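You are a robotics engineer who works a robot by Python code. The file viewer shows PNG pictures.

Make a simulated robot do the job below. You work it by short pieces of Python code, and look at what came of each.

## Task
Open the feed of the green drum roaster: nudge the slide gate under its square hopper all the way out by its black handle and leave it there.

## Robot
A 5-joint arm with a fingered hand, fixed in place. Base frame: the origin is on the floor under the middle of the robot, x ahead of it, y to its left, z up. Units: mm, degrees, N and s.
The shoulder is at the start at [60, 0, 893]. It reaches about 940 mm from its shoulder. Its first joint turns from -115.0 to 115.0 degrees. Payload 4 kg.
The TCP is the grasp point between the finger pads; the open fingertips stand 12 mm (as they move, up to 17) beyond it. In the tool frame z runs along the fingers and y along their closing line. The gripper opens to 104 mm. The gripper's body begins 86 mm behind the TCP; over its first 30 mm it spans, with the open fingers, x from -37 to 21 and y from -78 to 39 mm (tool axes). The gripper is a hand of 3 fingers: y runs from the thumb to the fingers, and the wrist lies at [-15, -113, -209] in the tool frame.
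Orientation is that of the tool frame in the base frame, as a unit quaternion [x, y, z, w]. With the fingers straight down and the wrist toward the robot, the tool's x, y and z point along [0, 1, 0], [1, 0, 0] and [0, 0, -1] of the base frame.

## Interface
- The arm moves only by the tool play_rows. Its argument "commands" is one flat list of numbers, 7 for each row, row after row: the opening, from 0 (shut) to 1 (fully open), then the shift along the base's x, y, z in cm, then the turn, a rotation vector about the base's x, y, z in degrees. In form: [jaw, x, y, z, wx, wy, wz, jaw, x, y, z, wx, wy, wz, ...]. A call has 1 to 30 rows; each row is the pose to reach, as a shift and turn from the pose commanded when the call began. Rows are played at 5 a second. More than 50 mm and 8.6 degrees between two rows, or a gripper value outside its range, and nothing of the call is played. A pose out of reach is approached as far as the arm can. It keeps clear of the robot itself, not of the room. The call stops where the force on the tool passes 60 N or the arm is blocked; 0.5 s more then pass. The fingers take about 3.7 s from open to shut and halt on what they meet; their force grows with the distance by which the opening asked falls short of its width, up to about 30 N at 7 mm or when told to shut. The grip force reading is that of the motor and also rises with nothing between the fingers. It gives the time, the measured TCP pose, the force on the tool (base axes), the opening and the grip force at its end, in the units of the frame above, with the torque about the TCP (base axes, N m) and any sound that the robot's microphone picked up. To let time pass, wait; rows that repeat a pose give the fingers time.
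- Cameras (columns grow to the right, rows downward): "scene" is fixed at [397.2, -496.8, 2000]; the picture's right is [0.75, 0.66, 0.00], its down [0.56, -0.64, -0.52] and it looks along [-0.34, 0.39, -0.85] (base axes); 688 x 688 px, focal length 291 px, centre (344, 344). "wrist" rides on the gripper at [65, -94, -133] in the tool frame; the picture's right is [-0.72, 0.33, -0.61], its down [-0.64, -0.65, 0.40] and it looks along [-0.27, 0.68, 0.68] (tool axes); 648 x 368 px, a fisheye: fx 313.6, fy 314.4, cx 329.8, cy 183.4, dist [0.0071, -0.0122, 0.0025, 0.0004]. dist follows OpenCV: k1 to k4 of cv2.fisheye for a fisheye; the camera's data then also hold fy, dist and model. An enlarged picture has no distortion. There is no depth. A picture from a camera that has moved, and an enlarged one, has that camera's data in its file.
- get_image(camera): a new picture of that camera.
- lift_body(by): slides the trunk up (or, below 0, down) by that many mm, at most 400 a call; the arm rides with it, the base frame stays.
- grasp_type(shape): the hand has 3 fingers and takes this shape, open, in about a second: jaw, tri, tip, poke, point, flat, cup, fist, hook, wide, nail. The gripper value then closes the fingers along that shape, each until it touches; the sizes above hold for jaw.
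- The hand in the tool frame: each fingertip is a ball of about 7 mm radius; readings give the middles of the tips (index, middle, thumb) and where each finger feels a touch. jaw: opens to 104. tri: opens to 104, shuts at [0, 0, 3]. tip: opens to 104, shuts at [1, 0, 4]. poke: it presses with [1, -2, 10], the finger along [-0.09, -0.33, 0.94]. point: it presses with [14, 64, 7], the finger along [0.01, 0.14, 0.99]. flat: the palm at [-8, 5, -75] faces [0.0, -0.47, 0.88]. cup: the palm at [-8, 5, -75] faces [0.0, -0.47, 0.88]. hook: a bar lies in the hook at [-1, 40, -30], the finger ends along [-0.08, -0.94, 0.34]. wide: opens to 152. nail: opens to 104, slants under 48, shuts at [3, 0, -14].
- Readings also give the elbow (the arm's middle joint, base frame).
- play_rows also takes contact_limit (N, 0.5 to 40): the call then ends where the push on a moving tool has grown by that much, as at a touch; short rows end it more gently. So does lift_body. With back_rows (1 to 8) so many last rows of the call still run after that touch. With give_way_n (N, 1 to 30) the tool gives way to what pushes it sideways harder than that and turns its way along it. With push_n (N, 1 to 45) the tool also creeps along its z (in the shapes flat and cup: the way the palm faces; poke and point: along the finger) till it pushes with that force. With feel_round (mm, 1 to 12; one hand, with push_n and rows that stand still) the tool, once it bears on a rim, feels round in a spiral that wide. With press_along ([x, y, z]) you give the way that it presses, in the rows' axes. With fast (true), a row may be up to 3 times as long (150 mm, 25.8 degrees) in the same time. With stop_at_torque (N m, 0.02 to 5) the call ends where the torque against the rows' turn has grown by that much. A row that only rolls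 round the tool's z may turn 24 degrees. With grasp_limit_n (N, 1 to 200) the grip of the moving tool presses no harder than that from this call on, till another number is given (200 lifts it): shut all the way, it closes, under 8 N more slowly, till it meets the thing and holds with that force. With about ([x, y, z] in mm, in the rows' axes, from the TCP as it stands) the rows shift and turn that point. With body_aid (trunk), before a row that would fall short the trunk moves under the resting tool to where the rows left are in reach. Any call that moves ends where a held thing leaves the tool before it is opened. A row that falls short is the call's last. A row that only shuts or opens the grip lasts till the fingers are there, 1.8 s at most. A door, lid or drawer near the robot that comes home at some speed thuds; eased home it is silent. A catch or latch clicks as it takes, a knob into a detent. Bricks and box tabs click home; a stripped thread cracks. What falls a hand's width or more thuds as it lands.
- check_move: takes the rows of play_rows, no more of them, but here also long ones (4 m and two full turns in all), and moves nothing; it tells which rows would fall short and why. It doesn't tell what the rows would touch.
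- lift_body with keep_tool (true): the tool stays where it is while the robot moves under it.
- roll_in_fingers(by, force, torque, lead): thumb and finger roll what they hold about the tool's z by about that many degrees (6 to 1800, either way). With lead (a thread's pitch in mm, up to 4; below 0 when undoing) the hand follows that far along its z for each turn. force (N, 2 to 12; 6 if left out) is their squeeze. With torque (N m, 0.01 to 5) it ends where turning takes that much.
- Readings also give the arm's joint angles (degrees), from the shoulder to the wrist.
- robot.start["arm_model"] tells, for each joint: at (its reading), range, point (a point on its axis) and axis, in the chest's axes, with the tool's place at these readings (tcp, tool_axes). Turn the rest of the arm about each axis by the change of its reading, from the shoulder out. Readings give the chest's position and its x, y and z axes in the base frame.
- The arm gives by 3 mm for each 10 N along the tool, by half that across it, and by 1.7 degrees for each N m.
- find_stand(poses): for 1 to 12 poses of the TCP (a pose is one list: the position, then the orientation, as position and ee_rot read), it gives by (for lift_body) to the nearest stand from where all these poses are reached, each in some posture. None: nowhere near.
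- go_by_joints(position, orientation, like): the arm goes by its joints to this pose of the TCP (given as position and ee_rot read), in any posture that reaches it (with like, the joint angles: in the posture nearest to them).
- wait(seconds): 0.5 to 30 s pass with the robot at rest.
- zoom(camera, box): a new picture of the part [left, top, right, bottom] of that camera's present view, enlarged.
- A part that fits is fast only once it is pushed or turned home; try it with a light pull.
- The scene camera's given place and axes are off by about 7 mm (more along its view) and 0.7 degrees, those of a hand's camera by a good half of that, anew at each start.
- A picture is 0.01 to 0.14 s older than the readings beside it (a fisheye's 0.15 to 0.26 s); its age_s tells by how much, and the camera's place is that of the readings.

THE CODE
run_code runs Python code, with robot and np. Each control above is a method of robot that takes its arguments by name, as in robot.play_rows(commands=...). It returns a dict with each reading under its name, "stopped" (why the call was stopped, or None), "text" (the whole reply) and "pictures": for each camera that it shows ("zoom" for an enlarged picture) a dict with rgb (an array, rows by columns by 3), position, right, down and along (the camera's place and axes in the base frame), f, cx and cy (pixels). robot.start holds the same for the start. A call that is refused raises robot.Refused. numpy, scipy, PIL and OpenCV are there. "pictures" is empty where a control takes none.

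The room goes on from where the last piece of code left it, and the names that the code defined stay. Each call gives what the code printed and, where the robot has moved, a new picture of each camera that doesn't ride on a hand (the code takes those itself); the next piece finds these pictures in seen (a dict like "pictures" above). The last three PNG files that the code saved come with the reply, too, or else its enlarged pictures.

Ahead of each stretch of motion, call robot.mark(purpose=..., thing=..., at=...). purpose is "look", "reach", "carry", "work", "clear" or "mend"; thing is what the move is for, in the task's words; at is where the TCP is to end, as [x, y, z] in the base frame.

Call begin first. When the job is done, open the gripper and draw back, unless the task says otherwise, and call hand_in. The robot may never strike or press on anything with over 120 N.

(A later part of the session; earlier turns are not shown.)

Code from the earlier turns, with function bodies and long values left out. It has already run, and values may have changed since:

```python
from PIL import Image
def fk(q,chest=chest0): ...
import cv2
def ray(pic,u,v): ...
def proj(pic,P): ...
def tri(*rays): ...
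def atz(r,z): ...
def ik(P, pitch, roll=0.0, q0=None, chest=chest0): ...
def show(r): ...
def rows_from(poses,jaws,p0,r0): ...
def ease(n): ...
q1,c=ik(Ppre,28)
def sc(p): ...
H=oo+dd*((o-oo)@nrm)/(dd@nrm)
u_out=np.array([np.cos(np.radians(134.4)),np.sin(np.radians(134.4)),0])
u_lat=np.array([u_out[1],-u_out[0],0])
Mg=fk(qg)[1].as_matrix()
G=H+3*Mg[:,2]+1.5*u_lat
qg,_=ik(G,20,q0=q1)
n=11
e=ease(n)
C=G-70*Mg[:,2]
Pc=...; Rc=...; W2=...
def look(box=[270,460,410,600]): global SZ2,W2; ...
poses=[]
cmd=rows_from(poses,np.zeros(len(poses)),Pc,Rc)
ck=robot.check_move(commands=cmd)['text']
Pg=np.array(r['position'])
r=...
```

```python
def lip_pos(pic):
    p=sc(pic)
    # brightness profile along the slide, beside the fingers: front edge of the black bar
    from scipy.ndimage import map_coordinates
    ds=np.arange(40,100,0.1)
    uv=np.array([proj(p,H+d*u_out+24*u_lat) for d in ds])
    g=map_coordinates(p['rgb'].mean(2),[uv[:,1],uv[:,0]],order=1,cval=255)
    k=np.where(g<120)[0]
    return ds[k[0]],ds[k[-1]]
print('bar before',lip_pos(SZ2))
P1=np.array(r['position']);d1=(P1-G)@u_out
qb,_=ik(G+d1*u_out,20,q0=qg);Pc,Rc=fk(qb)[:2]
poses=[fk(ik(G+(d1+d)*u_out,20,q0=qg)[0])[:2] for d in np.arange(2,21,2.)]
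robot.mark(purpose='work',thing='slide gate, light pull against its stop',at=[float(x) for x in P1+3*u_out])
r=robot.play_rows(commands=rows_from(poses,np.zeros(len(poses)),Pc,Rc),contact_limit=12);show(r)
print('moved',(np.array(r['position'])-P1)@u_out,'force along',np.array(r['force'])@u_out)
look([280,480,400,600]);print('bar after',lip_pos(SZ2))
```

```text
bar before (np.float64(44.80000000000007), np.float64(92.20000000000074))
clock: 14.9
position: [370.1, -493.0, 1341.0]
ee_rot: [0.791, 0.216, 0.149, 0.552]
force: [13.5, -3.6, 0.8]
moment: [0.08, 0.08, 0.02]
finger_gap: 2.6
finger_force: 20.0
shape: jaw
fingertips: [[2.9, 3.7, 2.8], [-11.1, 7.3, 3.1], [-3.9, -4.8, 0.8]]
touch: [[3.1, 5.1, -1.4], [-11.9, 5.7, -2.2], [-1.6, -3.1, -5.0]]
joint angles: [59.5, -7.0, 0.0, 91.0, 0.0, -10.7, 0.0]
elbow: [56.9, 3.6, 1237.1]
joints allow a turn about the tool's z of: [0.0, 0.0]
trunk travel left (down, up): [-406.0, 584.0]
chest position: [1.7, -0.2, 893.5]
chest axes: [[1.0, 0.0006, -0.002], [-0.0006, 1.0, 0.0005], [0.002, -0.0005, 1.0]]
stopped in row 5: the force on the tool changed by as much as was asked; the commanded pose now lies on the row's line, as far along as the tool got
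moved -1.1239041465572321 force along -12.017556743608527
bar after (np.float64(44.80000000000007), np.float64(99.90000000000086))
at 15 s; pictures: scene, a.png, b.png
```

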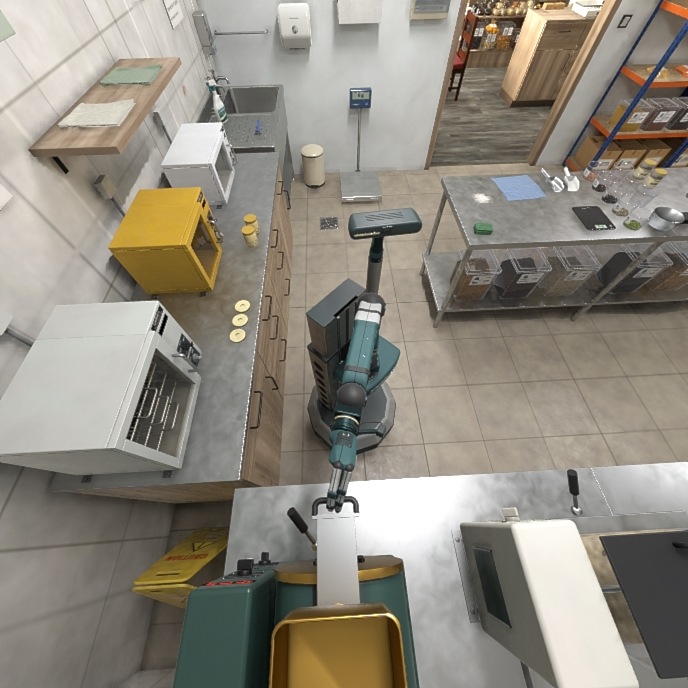

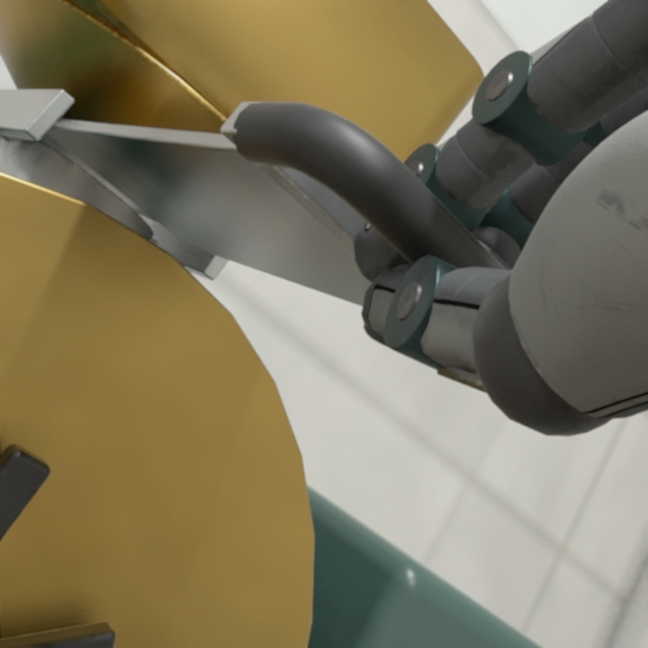

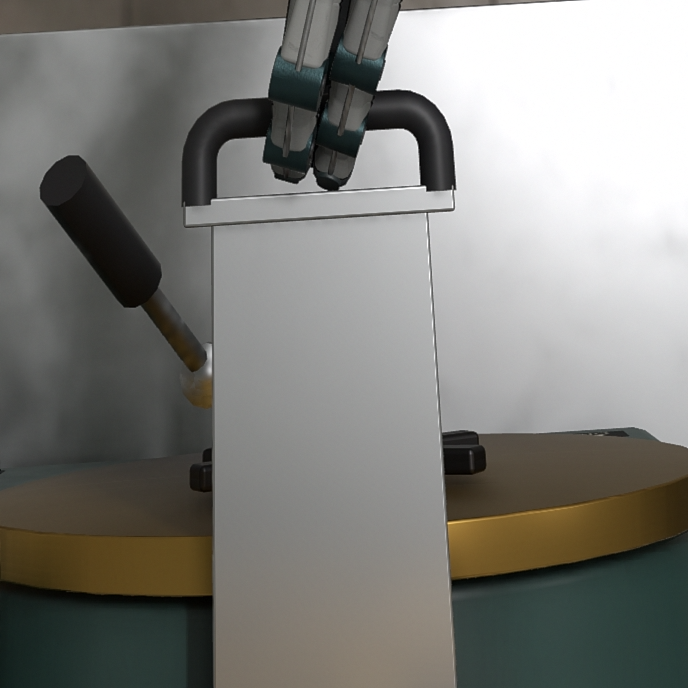

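```python
P2=np.array(r['position']);d2=max((P2-G)@u_out,d1)
Pc,Rc=fk(ik(G+d2*u_out,20,q0=qg)[0])[:2]
zt=Rc.as_matrix()[:,2]
az=np.radians(-57.7)
E=np.array([60.5+482*np.cos(az),-2+482*np.sin(az),1420]);print(ik(E,28,q0=qg))
poses=[];jaws=[]
for d in (1.5,3,4.5,6,8):
    poses.append(fk(ik(Pc-d*zt,20,q0=qg)[0])[:2]);jaws.append(0.35)
A=Pc-8*zt;C=Pc-65*zt
n=14;t=np.arange(1,n+1)/n
ss=(3*t**2-2*t**3)+0.25*(t**3-2*t**2+t)
for s,tt in zip(ss,t):
    P=(1-s)**2*A+2*s*(1-s)*C+s*s*E
    poses.append(fk(ik(P,20+8*s*s,q0=qg)[0])[:2]);jaws.append(min(1,0.35+0.7*tt))
cmd=rows_from(poses,jaws,Pc,Rc)
ck=robot.check_move(commands=cmd)['text'];print(ck)
if ck.startswith('every row'):
    robot.mark(purpose='clear',thing='black handle of the slide gate',at=[float(x) for x in E])
    r=robot.play_rows(commands=cmd);show(r)
    SZ3=robot.zoom(camera='scene',box=[280,480,400,600])['pictures']['zoom'];Image.fromarray(SZ3['rgb']).save('b.png')
    print('lip',lip_pos(SZ3))
    Image.fromarray(robot.get_image(camera='wrist')['pictures']['wrist']['rgb']).resize((1296,736),Image.LANCZOS).save('w1.png')
```

```text
(array([ 59.5, -16.3,   0. ,  80.6,   0. ,  16.7,   0. ]), np.float64(5.260755604737884e-26))
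every row is in reach
fingertips at the last pose, as now bent (base frame): [[319.0, -409.0, 1421.0], [308.0, -417.0, 1425.0], [311.0, -407.0, 1415.0]]
clock: 19.1
position: [313.4, -407.3, 1418.8]
ee_rot: [0.827, 0.223, 0.135, 0.499]
force: [0.4, 0.0, -1.3]
moment: [-0.01, 0.01, -0.01]
finger_gap: 99.0
finger_force: 0.1
shape: jaw
fingertips: [[5.7, 57.7, 2.8], [-10.7, 59.2, 4.2], [-0.1, -59.7, 0.8]]
joint angles: [59.8, -16.7, 0.0, 81.0, 0.0, 16.6, 0.0]
elbow: [25.8, 52.1, 1229.6]
joints allow a turn about the tool's z of: [0.0, 0.0]
trunk travel left (down, up): [-406.0, 584.0]
chest position: [-0.2, -1.0, 894.0]
chest axes: [[1.0, 0.0, 0.0001], [0.0, 1.0, -0.0001], [-0.0001, 0.0001, 1.0]]
lip (np.float64(44.80000000000007), np.float64(82.0000000000006))
at 19 s; pictures: scene, b.png, w1.png
```

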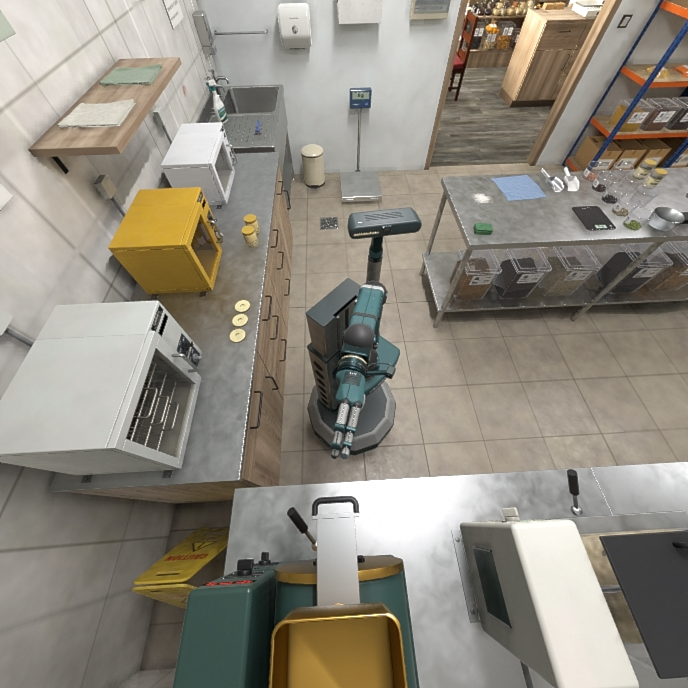

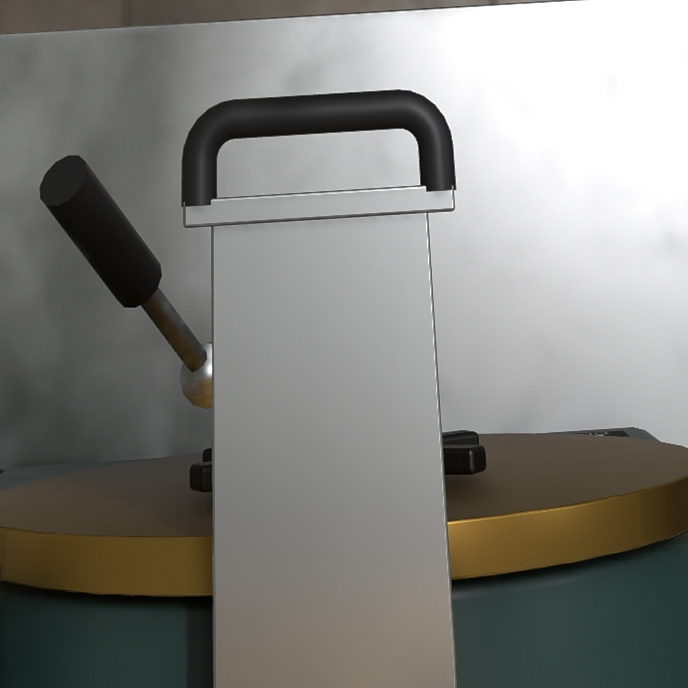

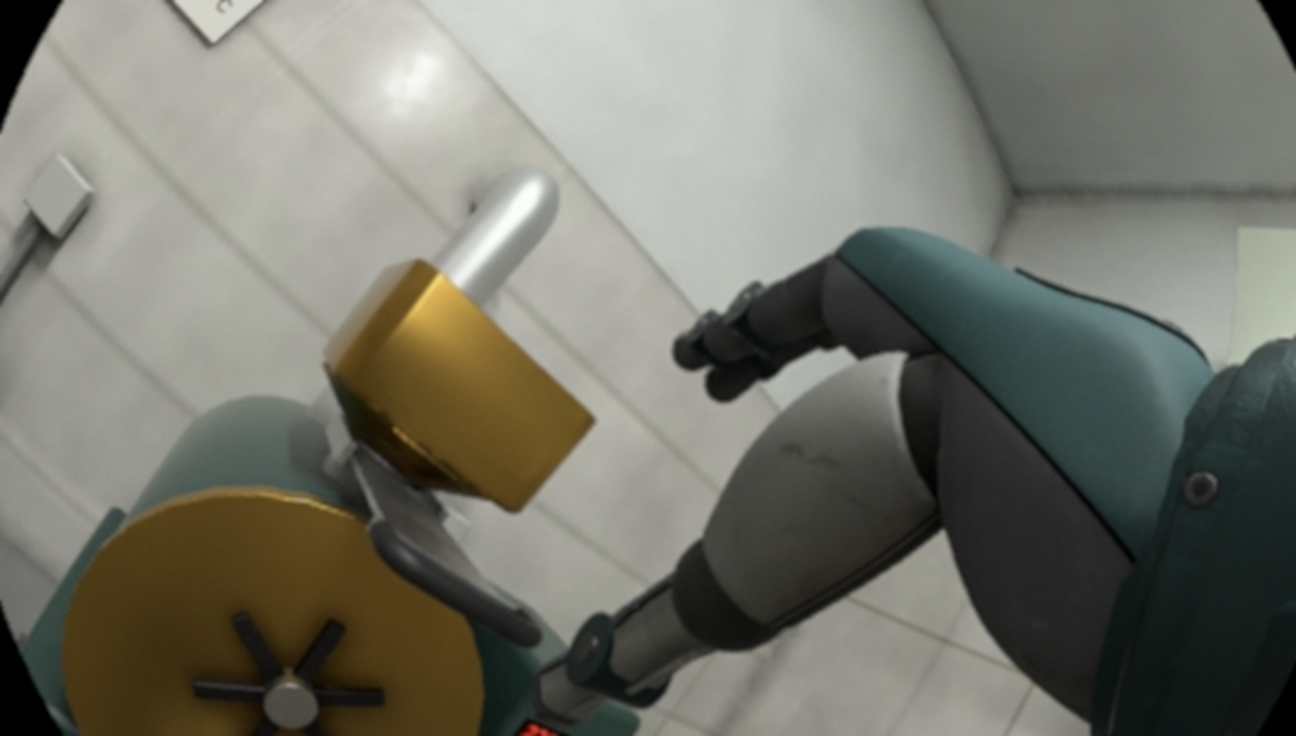

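Request:
hand_in()

```text
Handed in.
```

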